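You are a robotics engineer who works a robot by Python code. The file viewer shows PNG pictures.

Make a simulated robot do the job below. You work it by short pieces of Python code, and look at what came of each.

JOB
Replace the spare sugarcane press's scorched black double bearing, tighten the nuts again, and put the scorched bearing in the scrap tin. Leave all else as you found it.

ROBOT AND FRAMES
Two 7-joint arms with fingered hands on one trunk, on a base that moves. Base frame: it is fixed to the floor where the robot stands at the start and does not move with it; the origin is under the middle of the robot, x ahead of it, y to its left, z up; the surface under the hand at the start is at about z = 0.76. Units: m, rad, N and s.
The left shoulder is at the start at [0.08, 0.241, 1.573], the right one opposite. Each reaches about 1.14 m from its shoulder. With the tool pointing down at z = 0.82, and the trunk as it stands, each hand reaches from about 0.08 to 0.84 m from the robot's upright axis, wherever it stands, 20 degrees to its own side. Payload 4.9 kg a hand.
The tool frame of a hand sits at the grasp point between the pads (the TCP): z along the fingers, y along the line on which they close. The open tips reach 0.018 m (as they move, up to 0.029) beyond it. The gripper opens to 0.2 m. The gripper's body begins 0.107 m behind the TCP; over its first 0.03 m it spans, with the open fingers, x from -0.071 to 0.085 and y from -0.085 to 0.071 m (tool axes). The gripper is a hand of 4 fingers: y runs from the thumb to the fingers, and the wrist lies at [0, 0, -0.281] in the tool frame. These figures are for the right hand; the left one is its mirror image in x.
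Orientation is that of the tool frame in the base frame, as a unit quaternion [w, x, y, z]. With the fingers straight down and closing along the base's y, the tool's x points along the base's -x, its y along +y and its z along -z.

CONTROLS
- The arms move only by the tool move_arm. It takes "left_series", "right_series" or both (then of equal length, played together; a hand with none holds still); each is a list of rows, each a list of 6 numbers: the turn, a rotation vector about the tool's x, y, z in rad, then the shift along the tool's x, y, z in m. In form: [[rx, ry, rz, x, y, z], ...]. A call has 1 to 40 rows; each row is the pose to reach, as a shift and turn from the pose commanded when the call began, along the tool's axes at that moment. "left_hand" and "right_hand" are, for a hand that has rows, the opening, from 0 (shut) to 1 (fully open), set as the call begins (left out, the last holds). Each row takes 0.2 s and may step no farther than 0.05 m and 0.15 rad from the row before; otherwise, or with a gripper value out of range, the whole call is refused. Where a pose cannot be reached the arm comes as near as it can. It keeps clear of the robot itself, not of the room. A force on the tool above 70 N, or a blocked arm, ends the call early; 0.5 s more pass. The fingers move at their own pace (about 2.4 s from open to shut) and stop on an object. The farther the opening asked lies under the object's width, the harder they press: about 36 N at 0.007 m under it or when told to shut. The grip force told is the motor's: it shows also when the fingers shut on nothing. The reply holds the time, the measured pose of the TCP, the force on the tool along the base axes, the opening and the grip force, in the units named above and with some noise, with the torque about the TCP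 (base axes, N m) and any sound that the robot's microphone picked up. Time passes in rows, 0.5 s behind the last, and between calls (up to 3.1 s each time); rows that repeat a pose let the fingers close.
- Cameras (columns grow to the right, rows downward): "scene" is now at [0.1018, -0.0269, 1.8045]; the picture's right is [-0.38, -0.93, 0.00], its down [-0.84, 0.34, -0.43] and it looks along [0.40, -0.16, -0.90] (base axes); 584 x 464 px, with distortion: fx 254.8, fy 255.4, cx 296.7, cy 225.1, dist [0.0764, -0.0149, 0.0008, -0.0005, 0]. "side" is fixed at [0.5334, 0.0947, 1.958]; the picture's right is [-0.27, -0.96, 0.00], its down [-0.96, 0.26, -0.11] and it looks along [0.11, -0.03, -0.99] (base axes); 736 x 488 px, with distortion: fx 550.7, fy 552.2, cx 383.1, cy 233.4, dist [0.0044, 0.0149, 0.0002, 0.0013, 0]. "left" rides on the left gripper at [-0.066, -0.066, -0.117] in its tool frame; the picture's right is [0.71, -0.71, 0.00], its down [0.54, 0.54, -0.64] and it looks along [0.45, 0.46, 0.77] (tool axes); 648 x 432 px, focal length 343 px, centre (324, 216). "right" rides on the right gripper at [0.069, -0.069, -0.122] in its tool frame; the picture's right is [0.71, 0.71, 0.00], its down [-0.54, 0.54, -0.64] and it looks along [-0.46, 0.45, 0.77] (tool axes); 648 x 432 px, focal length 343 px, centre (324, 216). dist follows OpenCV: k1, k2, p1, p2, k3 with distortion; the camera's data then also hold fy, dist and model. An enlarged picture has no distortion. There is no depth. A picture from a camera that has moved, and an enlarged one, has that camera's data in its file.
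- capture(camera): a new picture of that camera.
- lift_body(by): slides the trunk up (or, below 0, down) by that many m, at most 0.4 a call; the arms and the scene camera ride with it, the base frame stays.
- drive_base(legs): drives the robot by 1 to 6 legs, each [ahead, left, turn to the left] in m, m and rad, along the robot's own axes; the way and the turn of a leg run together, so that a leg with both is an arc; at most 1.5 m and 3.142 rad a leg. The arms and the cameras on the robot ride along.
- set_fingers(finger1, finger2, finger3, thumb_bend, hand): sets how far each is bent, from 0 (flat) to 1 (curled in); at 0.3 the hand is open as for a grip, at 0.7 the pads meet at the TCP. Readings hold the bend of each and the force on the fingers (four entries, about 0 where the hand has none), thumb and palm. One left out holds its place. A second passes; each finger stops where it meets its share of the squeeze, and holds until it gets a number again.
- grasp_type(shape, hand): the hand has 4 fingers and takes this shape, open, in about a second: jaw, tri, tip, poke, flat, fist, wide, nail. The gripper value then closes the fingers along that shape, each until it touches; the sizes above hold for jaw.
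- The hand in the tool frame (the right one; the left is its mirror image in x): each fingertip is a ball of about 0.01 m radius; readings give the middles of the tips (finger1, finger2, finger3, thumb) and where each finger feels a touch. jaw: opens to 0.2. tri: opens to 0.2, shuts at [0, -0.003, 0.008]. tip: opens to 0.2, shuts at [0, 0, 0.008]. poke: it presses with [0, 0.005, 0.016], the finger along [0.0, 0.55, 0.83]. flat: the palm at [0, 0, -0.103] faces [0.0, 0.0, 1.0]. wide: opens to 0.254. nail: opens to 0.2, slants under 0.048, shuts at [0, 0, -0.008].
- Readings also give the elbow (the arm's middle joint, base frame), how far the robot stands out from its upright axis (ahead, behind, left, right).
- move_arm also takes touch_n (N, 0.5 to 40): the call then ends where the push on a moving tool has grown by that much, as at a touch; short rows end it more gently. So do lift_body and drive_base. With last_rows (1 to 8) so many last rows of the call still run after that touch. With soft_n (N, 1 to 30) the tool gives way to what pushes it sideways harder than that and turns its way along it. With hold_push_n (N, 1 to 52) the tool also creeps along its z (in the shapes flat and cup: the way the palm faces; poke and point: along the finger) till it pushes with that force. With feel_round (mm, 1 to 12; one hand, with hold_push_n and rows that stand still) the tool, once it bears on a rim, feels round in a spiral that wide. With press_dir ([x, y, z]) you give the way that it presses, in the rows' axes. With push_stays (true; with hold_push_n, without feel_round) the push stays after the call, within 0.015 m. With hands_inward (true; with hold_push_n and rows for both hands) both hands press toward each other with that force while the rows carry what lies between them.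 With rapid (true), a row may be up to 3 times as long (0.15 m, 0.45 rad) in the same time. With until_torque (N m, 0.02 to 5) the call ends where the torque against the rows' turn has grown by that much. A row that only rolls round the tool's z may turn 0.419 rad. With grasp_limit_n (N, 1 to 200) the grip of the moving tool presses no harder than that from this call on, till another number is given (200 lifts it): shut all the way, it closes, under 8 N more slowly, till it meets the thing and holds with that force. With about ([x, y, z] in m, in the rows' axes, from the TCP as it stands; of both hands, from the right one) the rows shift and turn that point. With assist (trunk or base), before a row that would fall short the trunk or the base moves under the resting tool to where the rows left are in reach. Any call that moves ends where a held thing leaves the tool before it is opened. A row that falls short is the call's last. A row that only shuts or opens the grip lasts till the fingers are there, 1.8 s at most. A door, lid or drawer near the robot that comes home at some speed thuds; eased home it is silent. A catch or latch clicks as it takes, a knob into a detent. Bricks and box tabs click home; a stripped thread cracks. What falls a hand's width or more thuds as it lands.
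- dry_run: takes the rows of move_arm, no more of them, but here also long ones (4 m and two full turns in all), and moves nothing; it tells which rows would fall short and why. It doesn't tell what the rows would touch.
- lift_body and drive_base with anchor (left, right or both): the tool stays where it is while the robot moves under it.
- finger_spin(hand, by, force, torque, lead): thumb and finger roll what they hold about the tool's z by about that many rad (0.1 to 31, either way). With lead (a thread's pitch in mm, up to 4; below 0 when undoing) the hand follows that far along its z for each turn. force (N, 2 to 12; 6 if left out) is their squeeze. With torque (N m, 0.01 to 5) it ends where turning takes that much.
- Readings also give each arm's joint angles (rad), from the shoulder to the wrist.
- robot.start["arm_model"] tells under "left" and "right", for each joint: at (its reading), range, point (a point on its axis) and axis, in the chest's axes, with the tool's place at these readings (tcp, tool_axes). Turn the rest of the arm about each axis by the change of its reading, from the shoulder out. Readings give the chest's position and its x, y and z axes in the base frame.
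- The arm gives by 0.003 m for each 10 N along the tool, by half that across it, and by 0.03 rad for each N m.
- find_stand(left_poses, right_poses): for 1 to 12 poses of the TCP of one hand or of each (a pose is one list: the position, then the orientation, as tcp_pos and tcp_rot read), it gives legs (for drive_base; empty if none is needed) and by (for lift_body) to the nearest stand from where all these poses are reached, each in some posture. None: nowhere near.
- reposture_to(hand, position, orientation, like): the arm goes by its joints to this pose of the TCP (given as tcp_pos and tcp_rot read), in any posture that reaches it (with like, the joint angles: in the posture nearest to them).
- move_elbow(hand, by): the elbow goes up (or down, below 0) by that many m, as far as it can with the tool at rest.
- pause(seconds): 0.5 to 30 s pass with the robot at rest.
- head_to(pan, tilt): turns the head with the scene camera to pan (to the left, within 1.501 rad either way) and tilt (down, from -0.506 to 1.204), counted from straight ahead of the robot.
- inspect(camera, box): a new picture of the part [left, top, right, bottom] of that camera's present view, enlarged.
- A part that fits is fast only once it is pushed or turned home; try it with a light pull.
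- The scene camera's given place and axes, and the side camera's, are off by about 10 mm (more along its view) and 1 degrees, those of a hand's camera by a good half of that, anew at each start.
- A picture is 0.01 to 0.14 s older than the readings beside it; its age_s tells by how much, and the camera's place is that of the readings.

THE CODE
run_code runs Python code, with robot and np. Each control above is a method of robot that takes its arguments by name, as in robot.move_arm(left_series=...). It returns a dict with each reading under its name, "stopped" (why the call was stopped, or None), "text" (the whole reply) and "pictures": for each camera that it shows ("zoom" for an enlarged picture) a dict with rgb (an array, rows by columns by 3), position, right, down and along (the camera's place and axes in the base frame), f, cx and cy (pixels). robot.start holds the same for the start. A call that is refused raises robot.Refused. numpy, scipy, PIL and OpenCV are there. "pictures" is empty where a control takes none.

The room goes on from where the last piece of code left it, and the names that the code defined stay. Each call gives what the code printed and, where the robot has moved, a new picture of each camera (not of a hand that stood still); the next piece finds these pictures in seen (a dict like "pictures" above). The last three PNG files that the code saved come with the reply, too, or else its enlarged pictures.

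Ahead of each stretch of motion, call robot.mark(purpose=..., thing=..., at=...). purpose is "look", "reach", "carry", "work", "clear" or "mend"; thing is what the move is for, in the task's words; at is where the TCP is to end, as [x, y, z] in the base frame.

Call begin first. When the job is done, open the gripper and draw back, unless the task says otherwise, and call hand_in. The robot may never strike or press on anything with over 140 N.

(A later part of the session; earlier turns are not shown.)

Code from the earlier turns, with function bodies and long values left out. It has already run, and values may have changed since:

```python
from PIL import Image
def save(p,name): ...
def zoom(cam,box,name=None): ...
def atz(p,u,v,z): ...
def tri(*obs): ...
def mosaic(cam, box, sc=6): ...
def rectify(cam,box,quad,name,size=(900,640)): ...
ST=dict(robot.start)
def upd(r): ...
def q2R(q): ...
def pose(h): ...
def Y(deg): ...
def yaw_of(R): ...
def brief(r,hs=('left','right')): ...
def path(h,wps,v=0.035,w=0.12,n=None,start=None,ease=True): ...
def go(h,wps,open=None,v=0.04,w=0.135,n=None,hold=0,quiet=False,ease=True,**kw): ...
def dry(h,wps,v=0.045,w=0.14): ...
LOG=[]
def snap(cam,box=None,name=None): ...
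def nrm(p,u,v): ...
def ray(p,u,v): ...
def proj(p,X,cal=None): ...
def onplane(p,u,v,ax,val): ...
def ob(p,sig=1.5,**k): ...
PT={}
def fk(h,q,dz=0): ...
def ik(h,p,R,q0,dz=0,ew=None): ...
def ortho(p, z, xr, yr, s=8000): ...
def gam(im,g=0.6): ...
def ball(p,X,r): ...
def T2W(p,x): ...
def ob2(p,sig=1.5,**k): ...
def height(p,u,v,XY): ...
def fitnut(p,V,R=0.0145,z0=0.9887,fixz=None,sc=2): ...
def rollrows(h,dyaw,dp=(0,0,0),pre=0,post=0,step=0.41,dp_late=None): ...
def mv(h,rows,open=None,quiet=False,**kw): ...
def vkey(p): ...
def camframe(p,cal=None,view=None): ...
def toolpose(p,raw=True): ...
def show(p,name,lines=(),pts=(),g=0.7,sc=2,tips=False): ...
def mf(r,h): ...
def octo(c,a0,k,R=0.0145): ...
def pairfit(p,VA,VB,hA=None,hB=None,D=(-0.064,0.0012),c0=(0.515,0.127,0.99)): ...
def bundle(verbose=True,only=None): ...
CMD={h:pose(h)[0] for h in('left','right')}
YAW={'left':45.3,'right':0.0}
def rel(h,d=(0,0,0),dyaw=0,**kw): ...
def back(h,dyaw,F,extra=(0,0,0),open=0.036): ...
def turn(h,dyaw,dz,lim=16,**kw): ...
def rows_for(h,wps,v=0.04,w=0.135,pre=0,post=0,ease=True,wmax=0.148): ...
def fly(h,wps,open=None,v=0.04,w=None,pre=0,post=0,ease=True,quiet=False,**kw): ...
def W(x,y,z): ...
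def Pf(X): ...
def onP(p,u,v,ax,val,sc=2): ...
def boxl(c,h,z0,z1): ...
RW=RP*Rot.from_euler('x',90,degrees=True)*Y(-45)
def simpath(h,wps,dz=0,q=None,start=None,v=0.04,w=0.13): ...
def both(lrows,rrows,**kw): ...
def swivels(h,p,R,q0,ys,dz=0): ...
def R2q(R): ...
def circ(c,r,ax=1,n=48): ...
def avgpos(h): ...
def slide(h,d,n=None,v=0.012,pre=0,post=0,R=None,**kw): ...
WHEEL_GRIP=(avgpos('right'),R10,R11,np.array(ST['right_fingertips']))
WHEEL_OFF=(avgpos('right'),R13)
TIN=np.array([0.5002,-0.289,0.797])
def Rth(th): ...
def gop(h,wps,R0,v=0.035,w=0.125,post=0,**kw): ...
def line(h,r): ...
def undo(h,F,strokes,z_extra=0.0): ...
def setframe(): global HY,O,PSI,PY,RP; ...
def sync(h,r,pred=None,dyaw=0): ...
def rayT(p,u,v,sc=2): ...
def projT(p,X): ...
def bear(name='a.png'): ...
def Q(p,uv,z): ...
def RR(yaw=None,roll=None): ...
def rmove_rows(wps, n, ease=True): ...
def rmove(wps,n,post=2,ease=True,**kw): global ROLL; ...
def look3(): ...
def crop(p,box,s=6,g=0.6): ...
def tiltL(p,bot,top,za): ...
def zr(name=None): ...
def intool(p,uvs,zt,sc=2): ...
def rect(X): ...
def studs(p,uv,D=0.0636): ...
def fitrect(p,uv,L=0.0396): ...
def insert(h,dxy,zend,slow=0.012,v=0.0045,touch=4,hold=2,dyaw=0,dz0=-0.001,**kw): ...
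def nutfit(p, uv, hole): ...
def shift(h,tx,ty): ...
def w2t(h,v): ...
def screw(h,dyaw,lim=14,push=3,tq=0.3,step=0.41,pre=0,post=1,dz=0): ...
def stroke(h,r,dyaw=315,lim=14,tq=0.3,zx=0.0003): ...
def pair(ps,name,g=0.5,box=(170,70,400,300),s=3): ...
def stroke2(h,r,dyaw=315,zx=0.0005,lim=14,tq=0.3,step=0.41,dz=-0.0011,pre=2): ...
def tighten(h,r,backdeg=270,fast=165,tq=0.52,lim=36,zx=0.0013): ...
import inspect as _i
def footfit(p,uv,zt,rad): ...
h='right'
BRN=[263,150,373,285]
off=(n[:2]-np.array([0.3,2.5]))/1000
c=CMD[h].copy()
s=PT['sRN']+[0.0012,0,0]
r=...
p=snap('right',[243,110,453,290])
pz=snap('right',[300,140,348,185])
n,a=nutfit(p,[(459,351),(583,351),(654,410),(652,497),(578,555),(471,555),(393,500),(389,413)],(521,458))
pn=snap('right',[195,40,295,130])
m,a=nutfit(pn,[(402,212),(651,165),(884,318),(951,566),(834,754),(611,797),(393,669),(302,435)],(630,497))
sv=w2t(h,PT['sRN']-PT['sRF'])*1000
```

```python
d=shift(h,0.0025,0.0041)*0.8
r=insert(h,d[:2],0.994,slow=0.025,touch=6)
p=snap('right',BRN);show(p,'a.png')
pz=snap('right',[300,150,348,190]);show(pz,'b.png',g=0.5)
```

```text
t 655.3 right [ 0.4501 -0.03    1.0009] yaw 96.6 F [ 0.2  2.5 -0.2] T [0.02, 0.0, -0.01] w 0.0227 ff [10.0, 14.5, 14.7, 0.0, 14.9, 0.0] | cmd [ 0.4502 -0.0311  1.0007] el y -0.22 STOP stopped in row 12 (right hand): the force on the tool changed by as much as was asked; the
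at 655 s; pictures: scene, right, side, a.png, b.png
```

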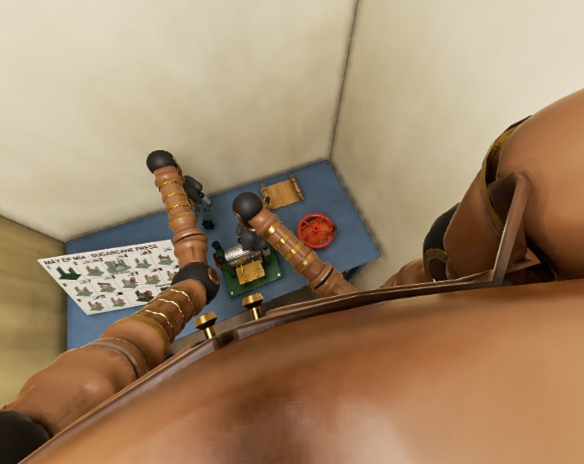

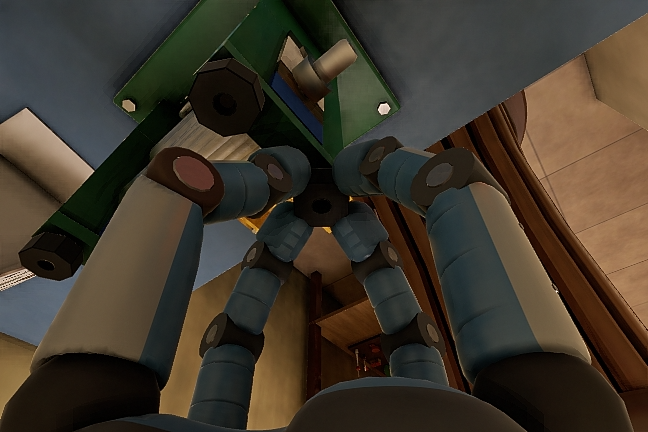

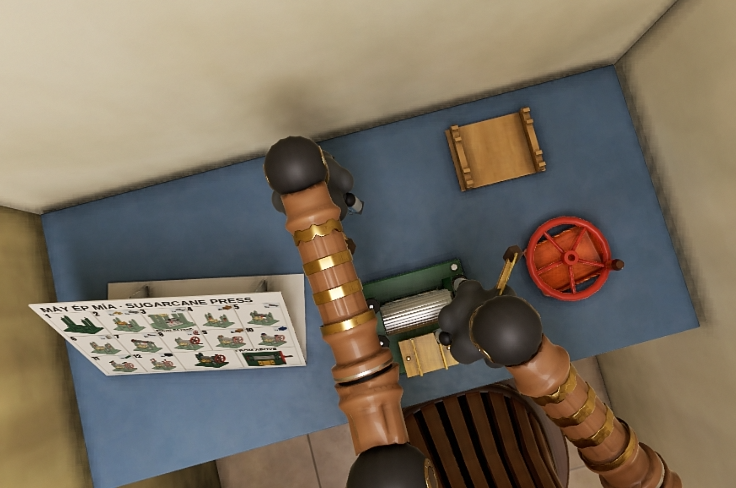

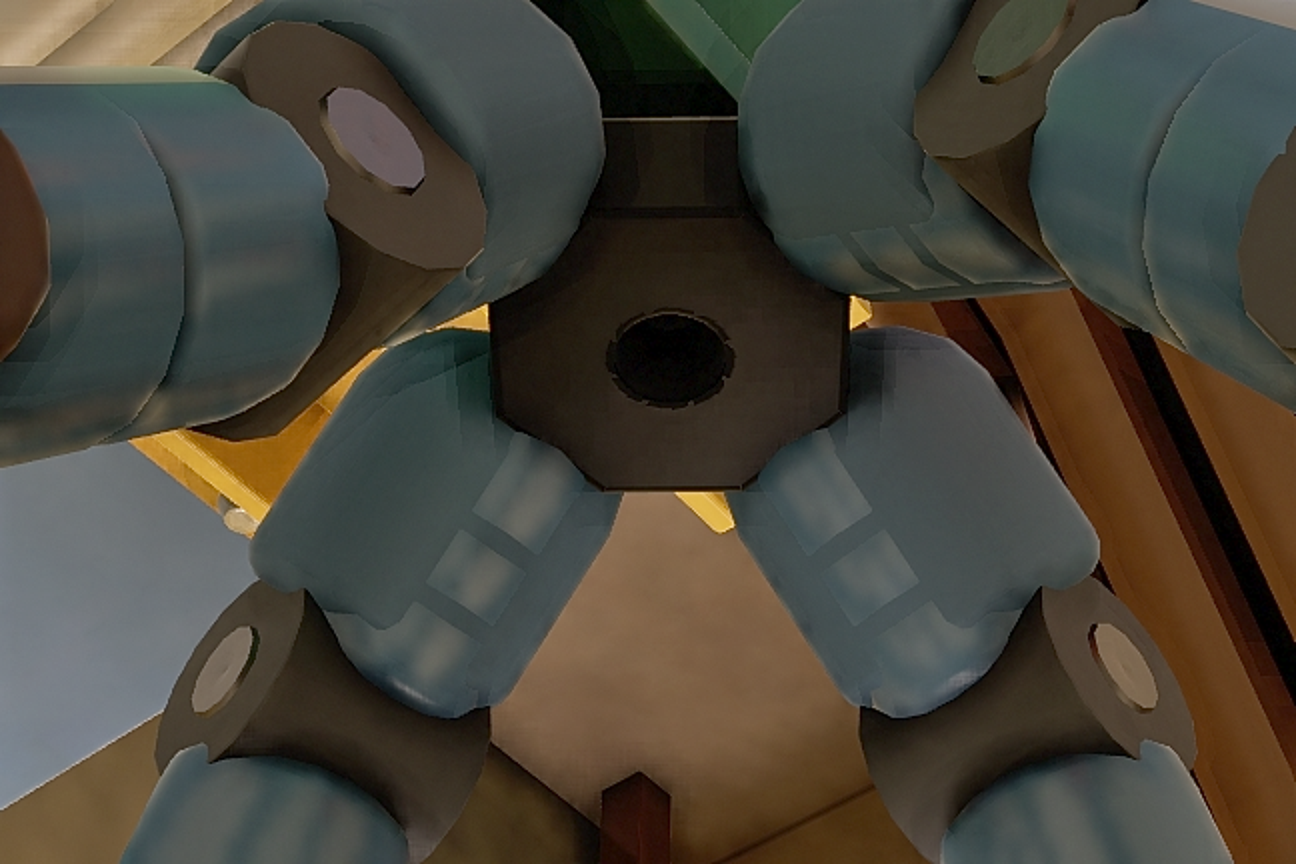

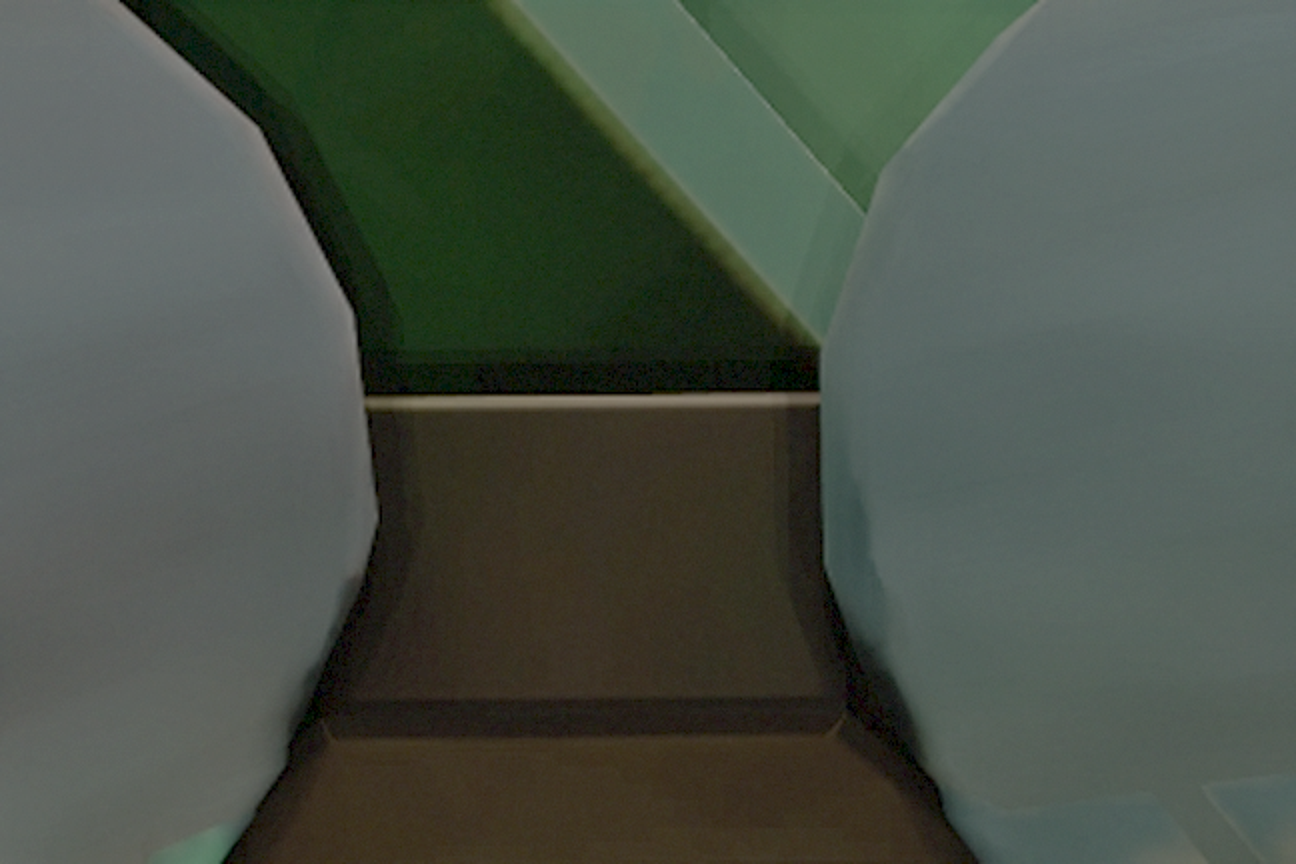

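```python
robot.mark(purpose='work',thing='near right nut: screw it down and tighten',at=[0.4505,-0.031,0.997])
r=screw(h,-313);print(ST['right_joint angles'])
pa=snap('right',BRN)
if r['stopped'] is None:
    r=stroke2(h,r)
if r['stopped'] is None:
    r=stroke2(h,r)
p=snap('right',BRN);show(pa,'a.png',g=0.55);show(p,'b.png',g=0.55)
```

```text
t 660.5 right [ 0.4487 -0.0313  1.0005] yaw -215.5 F [-0.5 -0.6  2.4] T [-0.02, -0.01, -0.01] w 0.0226 ff [11.4, 15.7, 14.5, 0.0, 14.1, 0.1] | cmd [ 0.4491 -0.0315  0.9991] el y -0.21 
   turned -312.2
[0.248, -0.072, -0.73, 1.955, -0.054, -1.902, 2.665]
t 669.6 right [ 0.4504 -0.0317  0.9984] yaw -216.4 F [ 3.  -1.   1.6] T [0.0, -0.1, 0.03] w 0.0226 ff [14.3, 13.6, 12.7, 0.0, 16.2, 0.0] | cmd [ 0.45   -0.0318  0.9983] el y -0.21 
   turned -315.8
t 679.0 right [ 0.4502 -0.0331  0.9994] yaw -215.3 F [1.4 2.  0.8] T [0.05, -0.04, 0.01] w 0.0229 ff [12.6, 12.2, 11.9, 0.0, 14.3, 0.1] | cmd [ 0.4505 -0.0323  0.9986] el y -0.22 
   turned -314.1
at 679 s; pictures: scene, right, side, a.png, b.png
```

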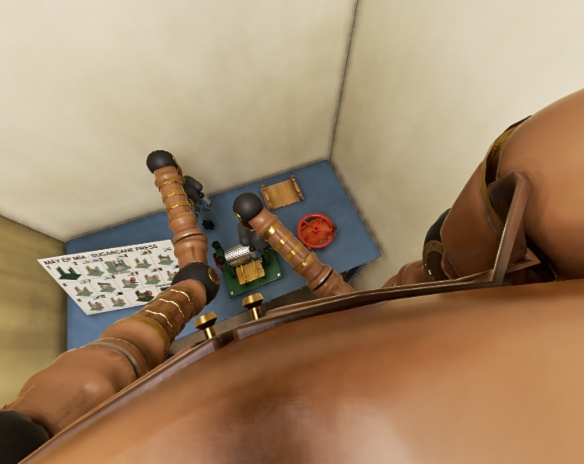

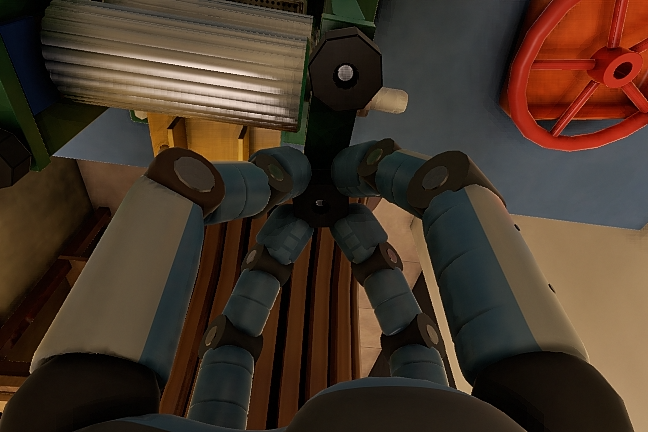

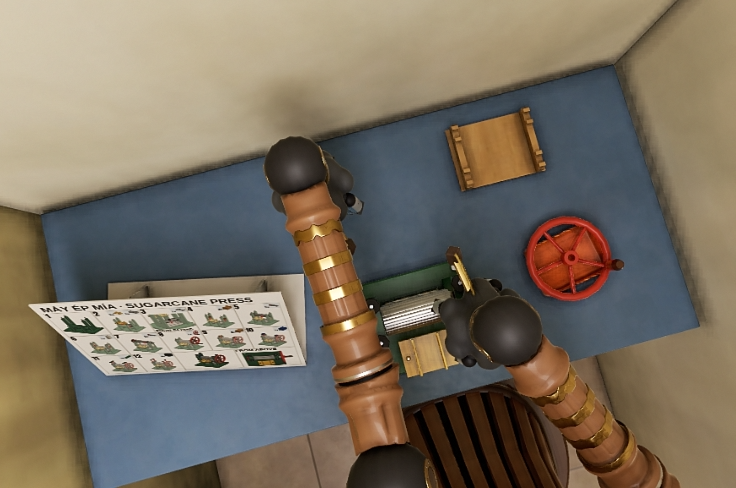

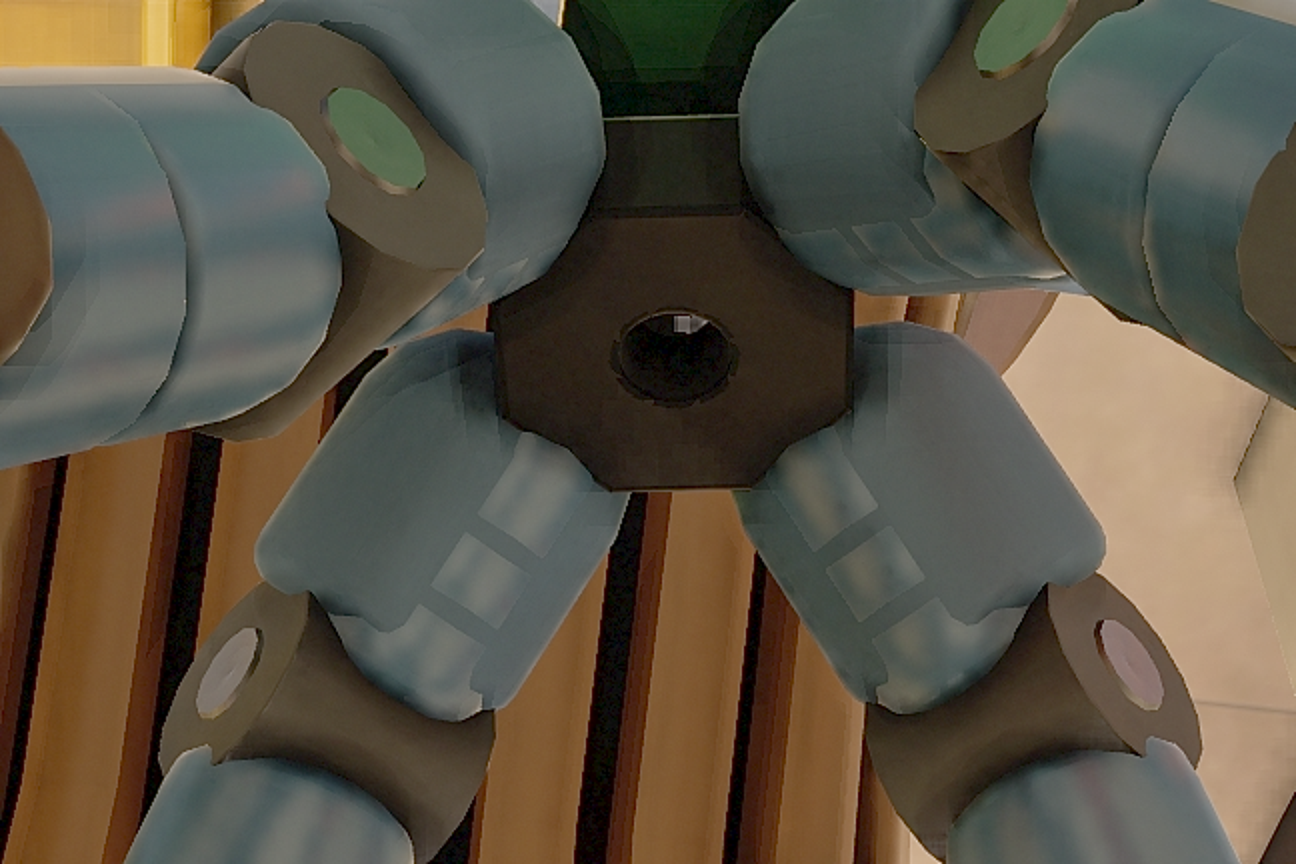

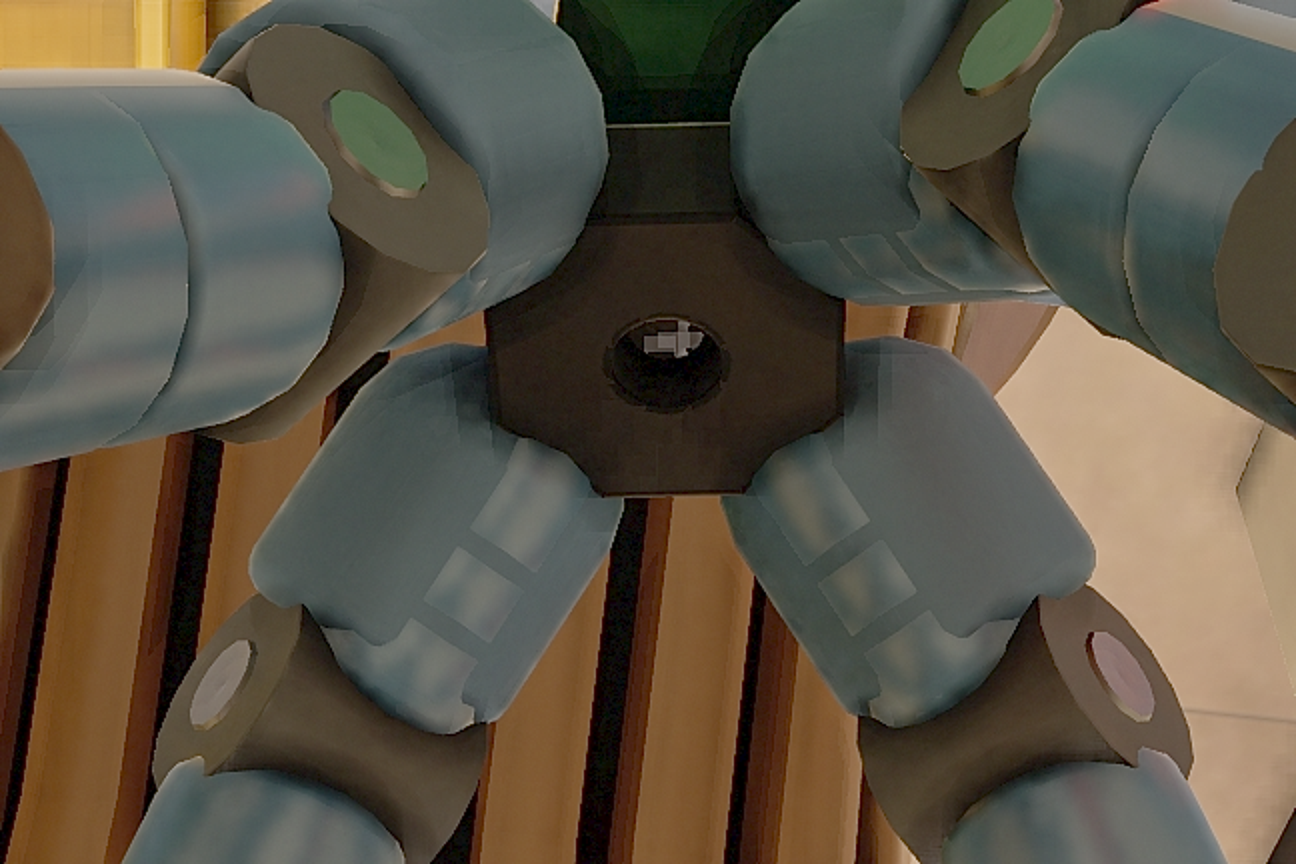

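```python
r=tighten(h,r,zx=-0.0006)
p=snap('right',BRN);show(p,'a.png',g=0.55);print(r['stopped'])
```

```text
t 689.8 right [ 0.4509 -0.0305  0.9972] yaw -174.3 F [-1.1 -0.9 -0.5] T [0.02, -0.05, 0.48] w 0.0248 ff [36.3, 35.7, 33.9, 0.1, 34.7, 0.1] | cmd [ 0.4511 -0.0307  0.9969] el y -0.21 STOP stopped in row 21 (right hand): the torque grew by the amount asked; the commanded pose is
   turned -228.8
stopped in row 21 (right hand): the torque grew by the amount asked; the commanded pose is now the measured one
at 690 s; pictures: scene, right, side, a.png
```

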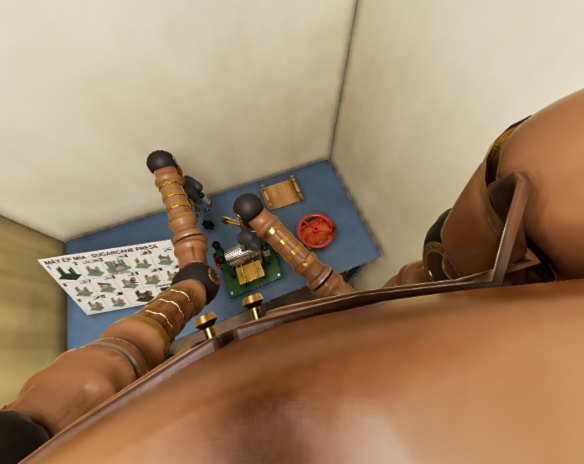

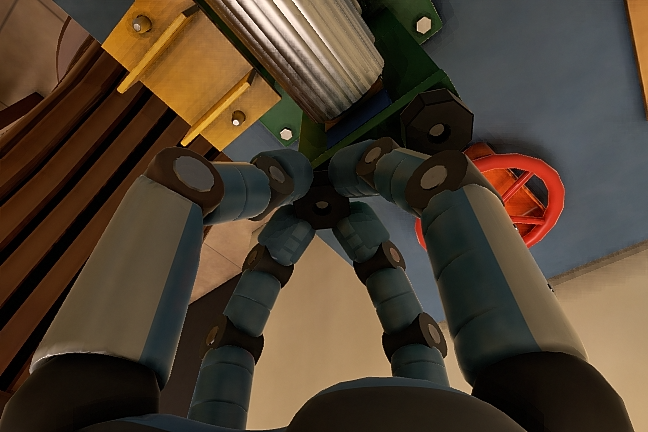

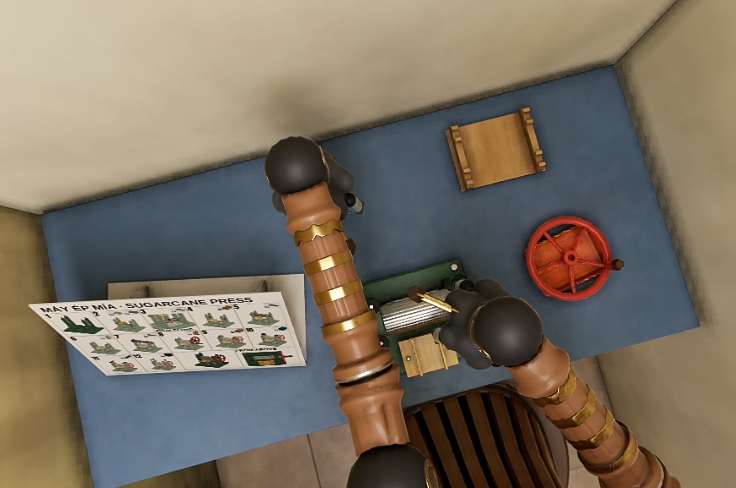

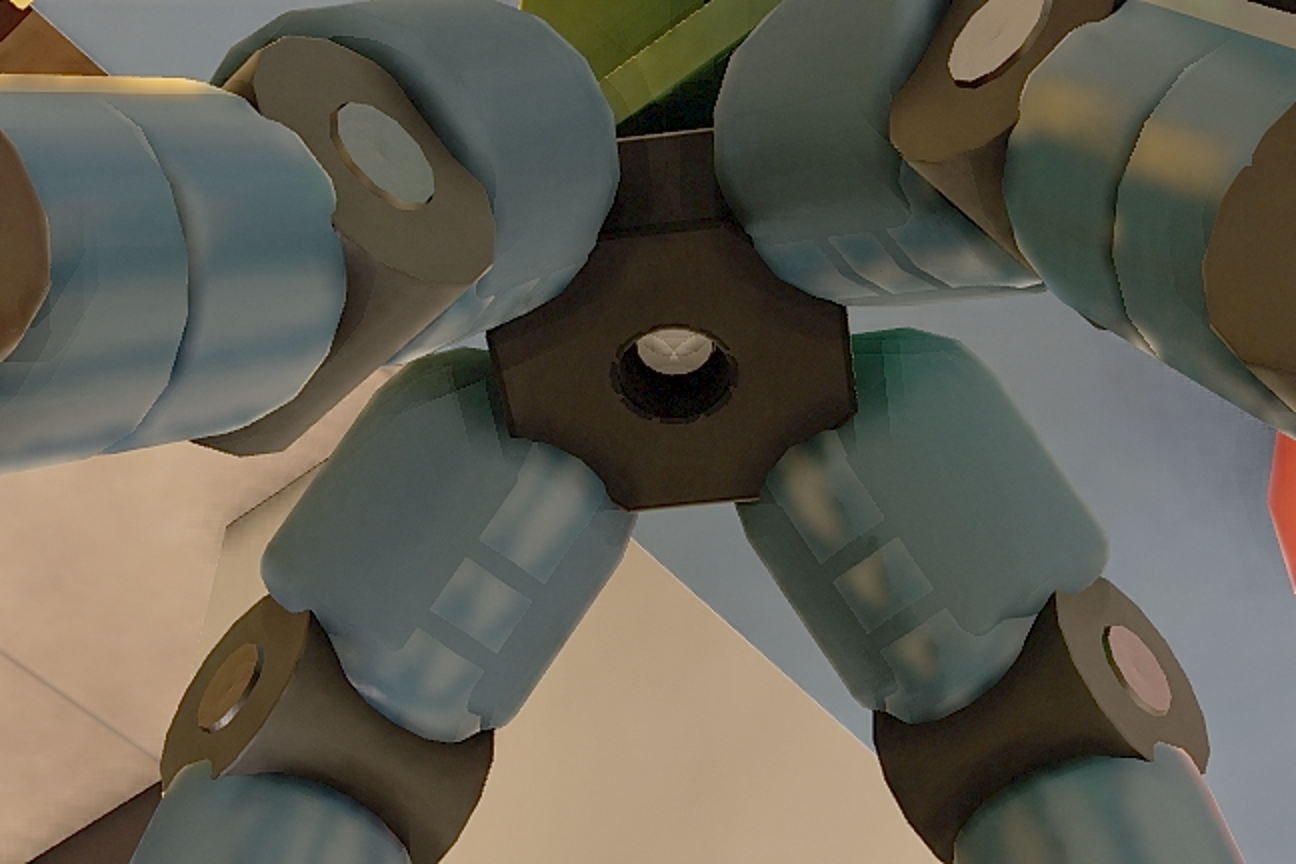

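```python
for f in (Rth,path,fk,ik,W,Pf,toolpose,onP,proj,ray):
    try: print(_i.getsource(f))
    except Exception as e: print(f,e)
print(RW.as_matrix().round(3),TIN,WHEEL_GRIP,WHEEL_OFF)
for i in range(60,82):
    q=LOG[i];print(i,q['cam'],q['rgb'].shape,round(q['f'],0), q['tcp'][0].round(4) if 'tcp' in q else '', q['tcp'][1].apply([0,0,1]).round(2) if 'tcp' in q else '', q['tips'].round(3).tolist() if 'tips' in q else '')
print(ST['chest'] if 'chest' in ST else [k for k in ST if 'chest' in k or 'trunk' in k])
```

```text
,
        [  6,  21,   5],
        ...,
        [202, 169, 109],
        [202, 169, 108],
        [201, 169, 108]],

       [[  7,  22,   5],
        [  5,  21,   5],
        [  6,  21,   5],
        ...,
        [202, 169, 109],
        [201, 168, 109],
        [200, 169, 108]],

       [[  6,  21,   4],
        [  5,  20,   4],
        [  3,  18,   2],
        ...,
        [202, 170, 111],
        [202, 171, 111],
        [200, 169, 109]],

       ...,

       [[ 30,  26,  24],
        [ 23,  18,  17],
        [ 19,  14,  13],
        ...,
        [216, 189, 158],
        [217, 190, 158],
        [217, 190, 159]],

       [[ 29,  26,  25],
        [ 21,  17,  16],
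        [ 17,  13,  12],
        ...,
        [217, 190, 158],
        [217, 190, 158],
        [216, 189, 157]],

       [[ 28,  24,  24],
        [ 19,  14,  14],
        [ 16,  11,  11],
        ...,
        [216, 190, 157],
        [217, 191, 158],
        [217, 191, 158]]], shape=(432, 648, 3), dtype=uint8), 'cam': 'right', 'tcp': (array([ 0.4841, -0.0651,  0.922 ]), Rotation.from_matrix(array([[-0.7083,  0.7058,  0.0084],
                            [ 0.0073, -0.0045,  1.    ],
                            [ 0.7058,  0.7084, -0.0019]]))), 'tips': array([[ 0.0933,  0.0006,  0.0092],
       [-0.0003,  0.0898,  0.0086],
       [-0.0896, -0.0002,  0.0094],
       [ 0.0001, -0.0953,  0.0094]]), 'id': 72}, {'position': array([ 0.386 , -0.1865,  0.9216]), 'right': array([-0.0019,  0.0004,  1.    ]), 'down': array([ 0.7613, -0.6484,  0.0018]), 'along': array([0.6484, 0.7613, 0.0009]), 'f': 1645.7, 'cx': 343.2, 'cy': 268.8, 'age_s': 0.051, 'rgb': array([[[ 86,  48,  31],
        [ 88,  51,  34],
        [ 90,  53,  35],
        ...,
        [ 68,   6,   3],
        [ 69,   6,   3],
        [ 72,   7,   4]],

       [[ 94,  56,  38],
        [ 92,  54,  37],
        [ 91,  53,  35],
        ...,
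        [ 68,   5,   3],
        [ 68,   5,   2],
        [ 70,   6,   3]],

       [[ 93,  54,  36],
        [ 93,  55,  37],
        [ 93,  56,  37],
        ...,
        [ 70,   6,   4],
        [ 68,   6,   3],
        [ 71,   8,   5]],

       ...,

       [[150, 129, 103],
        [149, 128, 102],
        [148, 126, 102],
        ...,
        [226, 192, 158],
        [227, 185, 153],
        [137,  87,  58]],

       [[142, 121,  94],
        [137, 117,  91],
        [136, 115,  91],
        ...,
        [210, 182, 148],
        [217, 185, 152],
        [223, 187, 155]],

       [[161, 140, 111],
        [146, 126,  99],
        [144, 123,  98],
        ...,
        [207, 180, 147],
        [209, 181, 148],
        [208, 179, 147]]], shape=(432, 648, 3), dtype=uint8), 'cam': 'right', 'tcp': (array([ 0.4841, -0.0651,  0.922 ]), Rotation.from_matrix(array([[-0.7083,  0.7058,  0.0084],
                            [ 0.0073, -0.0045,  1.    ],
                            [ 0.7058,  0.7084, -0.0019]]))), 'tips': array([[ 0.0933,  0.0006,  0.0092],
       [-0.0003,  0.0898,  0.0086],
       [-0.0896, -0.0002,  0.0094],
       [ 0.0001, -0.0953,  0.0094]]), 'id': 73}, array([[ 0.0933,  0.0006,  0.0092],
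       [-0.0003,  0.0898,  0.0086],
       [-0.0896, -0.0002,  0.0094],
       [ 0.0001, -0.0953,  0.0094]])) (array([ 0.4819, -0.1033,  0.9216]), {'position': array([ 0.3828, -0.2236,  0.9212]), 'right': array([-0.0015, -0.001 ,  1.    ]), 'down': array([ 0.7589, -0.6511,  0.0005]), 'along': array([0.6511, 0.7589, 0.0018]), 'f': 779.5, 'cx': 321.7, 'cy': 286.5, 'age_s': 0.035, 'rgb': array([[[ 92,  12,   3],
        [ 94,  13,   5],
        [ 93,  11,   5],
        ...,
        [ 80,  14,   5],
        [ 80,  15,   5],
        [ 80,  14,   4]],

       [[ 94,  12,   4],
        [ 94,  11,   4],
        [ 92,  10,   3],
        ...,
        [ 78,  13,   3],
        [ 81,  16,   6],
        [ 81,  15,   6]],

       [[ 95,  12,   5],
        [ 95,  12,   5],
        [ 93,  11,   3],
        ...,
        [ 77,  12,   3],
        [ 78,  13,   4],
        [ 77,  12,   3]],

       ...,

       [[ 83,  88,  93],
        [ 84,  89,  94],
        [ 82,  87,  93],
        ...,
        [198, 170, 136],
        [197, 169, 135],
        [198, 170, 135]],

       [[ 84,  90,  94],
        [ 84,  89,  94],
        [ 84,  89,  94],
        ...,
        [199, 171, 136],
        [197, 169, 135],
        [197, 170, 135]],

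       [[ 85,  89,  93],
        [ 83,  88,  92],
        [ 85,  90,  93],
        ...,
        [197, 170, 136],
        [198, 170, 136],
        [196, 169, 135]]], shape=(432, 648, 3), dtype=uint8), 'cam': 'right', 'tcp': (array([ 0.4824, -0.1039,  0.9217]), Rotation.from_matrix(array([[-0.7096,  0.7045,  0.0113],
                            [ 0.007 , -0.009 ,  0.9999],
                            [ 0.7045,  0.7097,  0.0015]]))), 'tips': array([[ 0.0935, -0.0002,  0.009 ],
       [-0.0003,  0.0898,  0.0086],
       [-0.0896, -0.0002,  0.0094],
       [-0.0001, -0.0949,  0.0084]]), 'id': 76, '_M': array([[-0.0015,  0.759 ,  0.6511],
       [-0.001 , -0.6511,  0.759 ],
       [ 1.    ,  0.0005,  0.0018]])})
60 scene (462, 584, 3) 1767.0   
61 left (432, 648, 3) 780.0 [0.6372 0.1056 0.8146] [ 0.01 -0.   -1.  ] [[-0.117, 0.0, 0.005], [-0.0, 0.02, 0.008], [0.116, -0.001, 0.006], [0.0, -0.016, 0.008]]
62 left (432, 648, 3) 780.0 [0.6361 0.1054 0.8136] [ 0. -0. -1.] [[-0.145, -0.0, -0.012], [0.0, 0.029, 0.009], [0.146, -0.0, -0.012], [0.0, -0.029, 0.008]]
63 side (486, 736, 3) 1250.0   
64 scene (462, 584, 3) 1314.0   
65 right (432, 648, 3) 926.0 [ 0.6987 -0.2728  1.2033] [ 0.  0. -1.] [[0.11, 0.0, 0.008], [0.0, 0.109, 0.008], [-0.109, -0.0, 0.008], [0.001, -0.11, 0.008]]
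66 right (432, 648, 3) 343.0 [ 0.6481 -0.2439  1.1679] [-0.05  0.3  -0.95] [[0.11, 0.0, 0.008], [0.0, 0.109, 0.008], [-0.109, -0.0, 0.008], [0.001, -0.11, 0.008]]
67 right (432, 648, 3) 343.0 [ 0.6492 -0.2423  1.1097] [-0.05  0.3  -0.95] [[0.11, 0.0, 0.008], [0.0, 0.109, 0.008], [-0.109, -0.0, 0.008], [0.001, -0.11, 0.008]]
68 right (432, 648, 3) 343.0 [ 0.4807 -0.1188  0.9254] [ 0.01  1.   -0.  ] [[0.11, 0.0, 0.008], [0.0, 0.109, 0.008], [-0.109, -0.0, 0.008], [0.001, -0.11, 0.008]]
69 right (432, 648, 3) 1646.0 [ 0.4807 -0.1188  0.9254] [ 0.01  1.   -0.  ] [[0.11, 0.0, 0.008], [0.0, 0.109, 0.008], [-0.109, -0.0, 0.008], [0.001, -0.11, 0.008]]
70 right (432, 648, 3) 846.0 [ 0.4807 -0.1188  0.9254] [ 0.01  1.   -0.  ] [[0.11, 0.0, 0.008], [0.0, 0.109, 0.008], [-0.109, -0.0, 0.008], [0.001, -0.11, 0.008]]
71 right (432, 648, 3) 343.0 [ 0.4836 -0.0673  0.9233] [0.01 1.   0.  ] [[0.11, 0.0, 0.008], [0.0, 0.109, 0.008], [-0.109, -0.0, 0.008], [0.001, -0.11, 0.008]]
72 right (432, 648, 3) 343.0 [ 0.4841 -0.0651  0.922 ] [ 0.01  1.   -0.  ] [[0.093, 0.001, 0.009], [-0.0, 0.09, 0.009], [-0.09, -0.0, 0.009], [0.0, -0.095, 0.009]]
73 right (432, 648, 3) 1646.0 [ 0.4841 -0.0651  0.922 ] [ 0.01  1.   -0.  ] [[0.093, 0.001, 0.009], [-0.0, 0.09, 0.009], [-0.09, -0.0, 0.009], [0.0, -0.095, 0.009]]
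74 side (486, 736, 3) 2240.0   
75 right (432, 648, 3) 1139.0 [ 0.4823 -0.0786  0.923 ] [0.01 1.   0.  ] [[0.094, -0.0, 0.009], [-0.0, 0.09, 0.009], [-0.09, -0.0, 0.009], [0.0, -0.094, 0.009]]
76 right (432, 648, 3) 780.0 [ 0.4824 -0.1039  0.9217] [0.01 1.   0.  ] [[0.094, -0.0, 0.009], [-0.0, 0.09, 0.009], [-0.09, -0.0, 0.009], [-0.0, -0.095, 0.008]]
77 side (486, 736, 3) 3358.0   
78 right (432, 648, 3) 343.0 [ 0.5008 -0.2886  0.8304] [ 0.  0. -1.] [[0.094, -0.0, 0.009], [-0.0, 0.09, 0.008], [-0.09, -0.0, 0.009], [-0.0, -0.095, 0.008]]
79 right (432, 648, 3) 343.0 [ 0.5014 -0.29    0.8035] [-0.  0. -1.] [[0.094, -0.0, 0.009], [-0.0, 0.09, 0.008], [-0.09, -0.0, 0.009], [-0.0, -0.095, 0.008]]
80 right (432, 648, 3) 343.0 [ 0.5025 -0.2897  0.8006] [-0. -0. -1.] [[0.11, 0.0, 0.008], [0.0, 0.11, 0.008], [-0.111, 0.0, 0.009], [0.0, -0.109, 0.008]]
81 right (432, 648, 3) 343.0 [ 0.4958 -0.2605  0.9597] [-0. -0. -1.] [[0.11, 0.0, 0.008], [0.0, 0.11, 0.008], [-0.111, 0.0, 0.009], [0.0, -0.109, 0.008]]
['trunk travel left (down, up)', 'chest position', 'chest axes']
at 690 s; pictures: none, as the robot has not moved
```

```python
print(RW.as_matrix().round(3),TIN)
def mosaic(ids,name,cols=2,g=0.7):
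    ims=[gam(np.asarray(LOG[i]['rgb']),g)[:432,:648] for i in ids]
    ims=[np.pad(a,((0,432-a.shape[0]),(0,648-a.shape[1]),(0,0))) for a in ims]
    while len(ims)%cols: ims.append(np.zeros_like(ims[0]))
    Image.fromarray(np.vstack([np.hstack(ims[i:i+cols]) for i in range(0,len(ims),cols)])).save(name)
mosaic([68,69,70,71],'a.png');mosaic([72,73,75,76],'b.png');mosaic([78,79,80,81],'c.png')
for i in (78,79,80,81): print(i,yaw_of(LOG[i]['tcp'][1]))
print(ST['chest position'],ST['trunk travel left (down, up)'],ST['right_joint angles'],ST['left_joint angles'])
```

```text
[[-0.707  0.707  0.012]
 [ 0.008 -0.008  1.   ]
 [ 0.707  0.707 -0.   ]] [ 0.5002 -0.289   0.797 ]
78 -45.9007671523674
79 -76.60376748910117
80 -76.60410170270178
81 -100.13947085303444
[0.0065, 0.0002, 1.6366] [-0.654, 0.186] [0.202, -0.075, -0.684, 1.951, -0.052, -1.885, 1.934] [-0.483, 0.478, 0.576, 1.229, -0.248, -1.635, -0.548]
at 690 s; pictures: a.png, b.png, c.png
```

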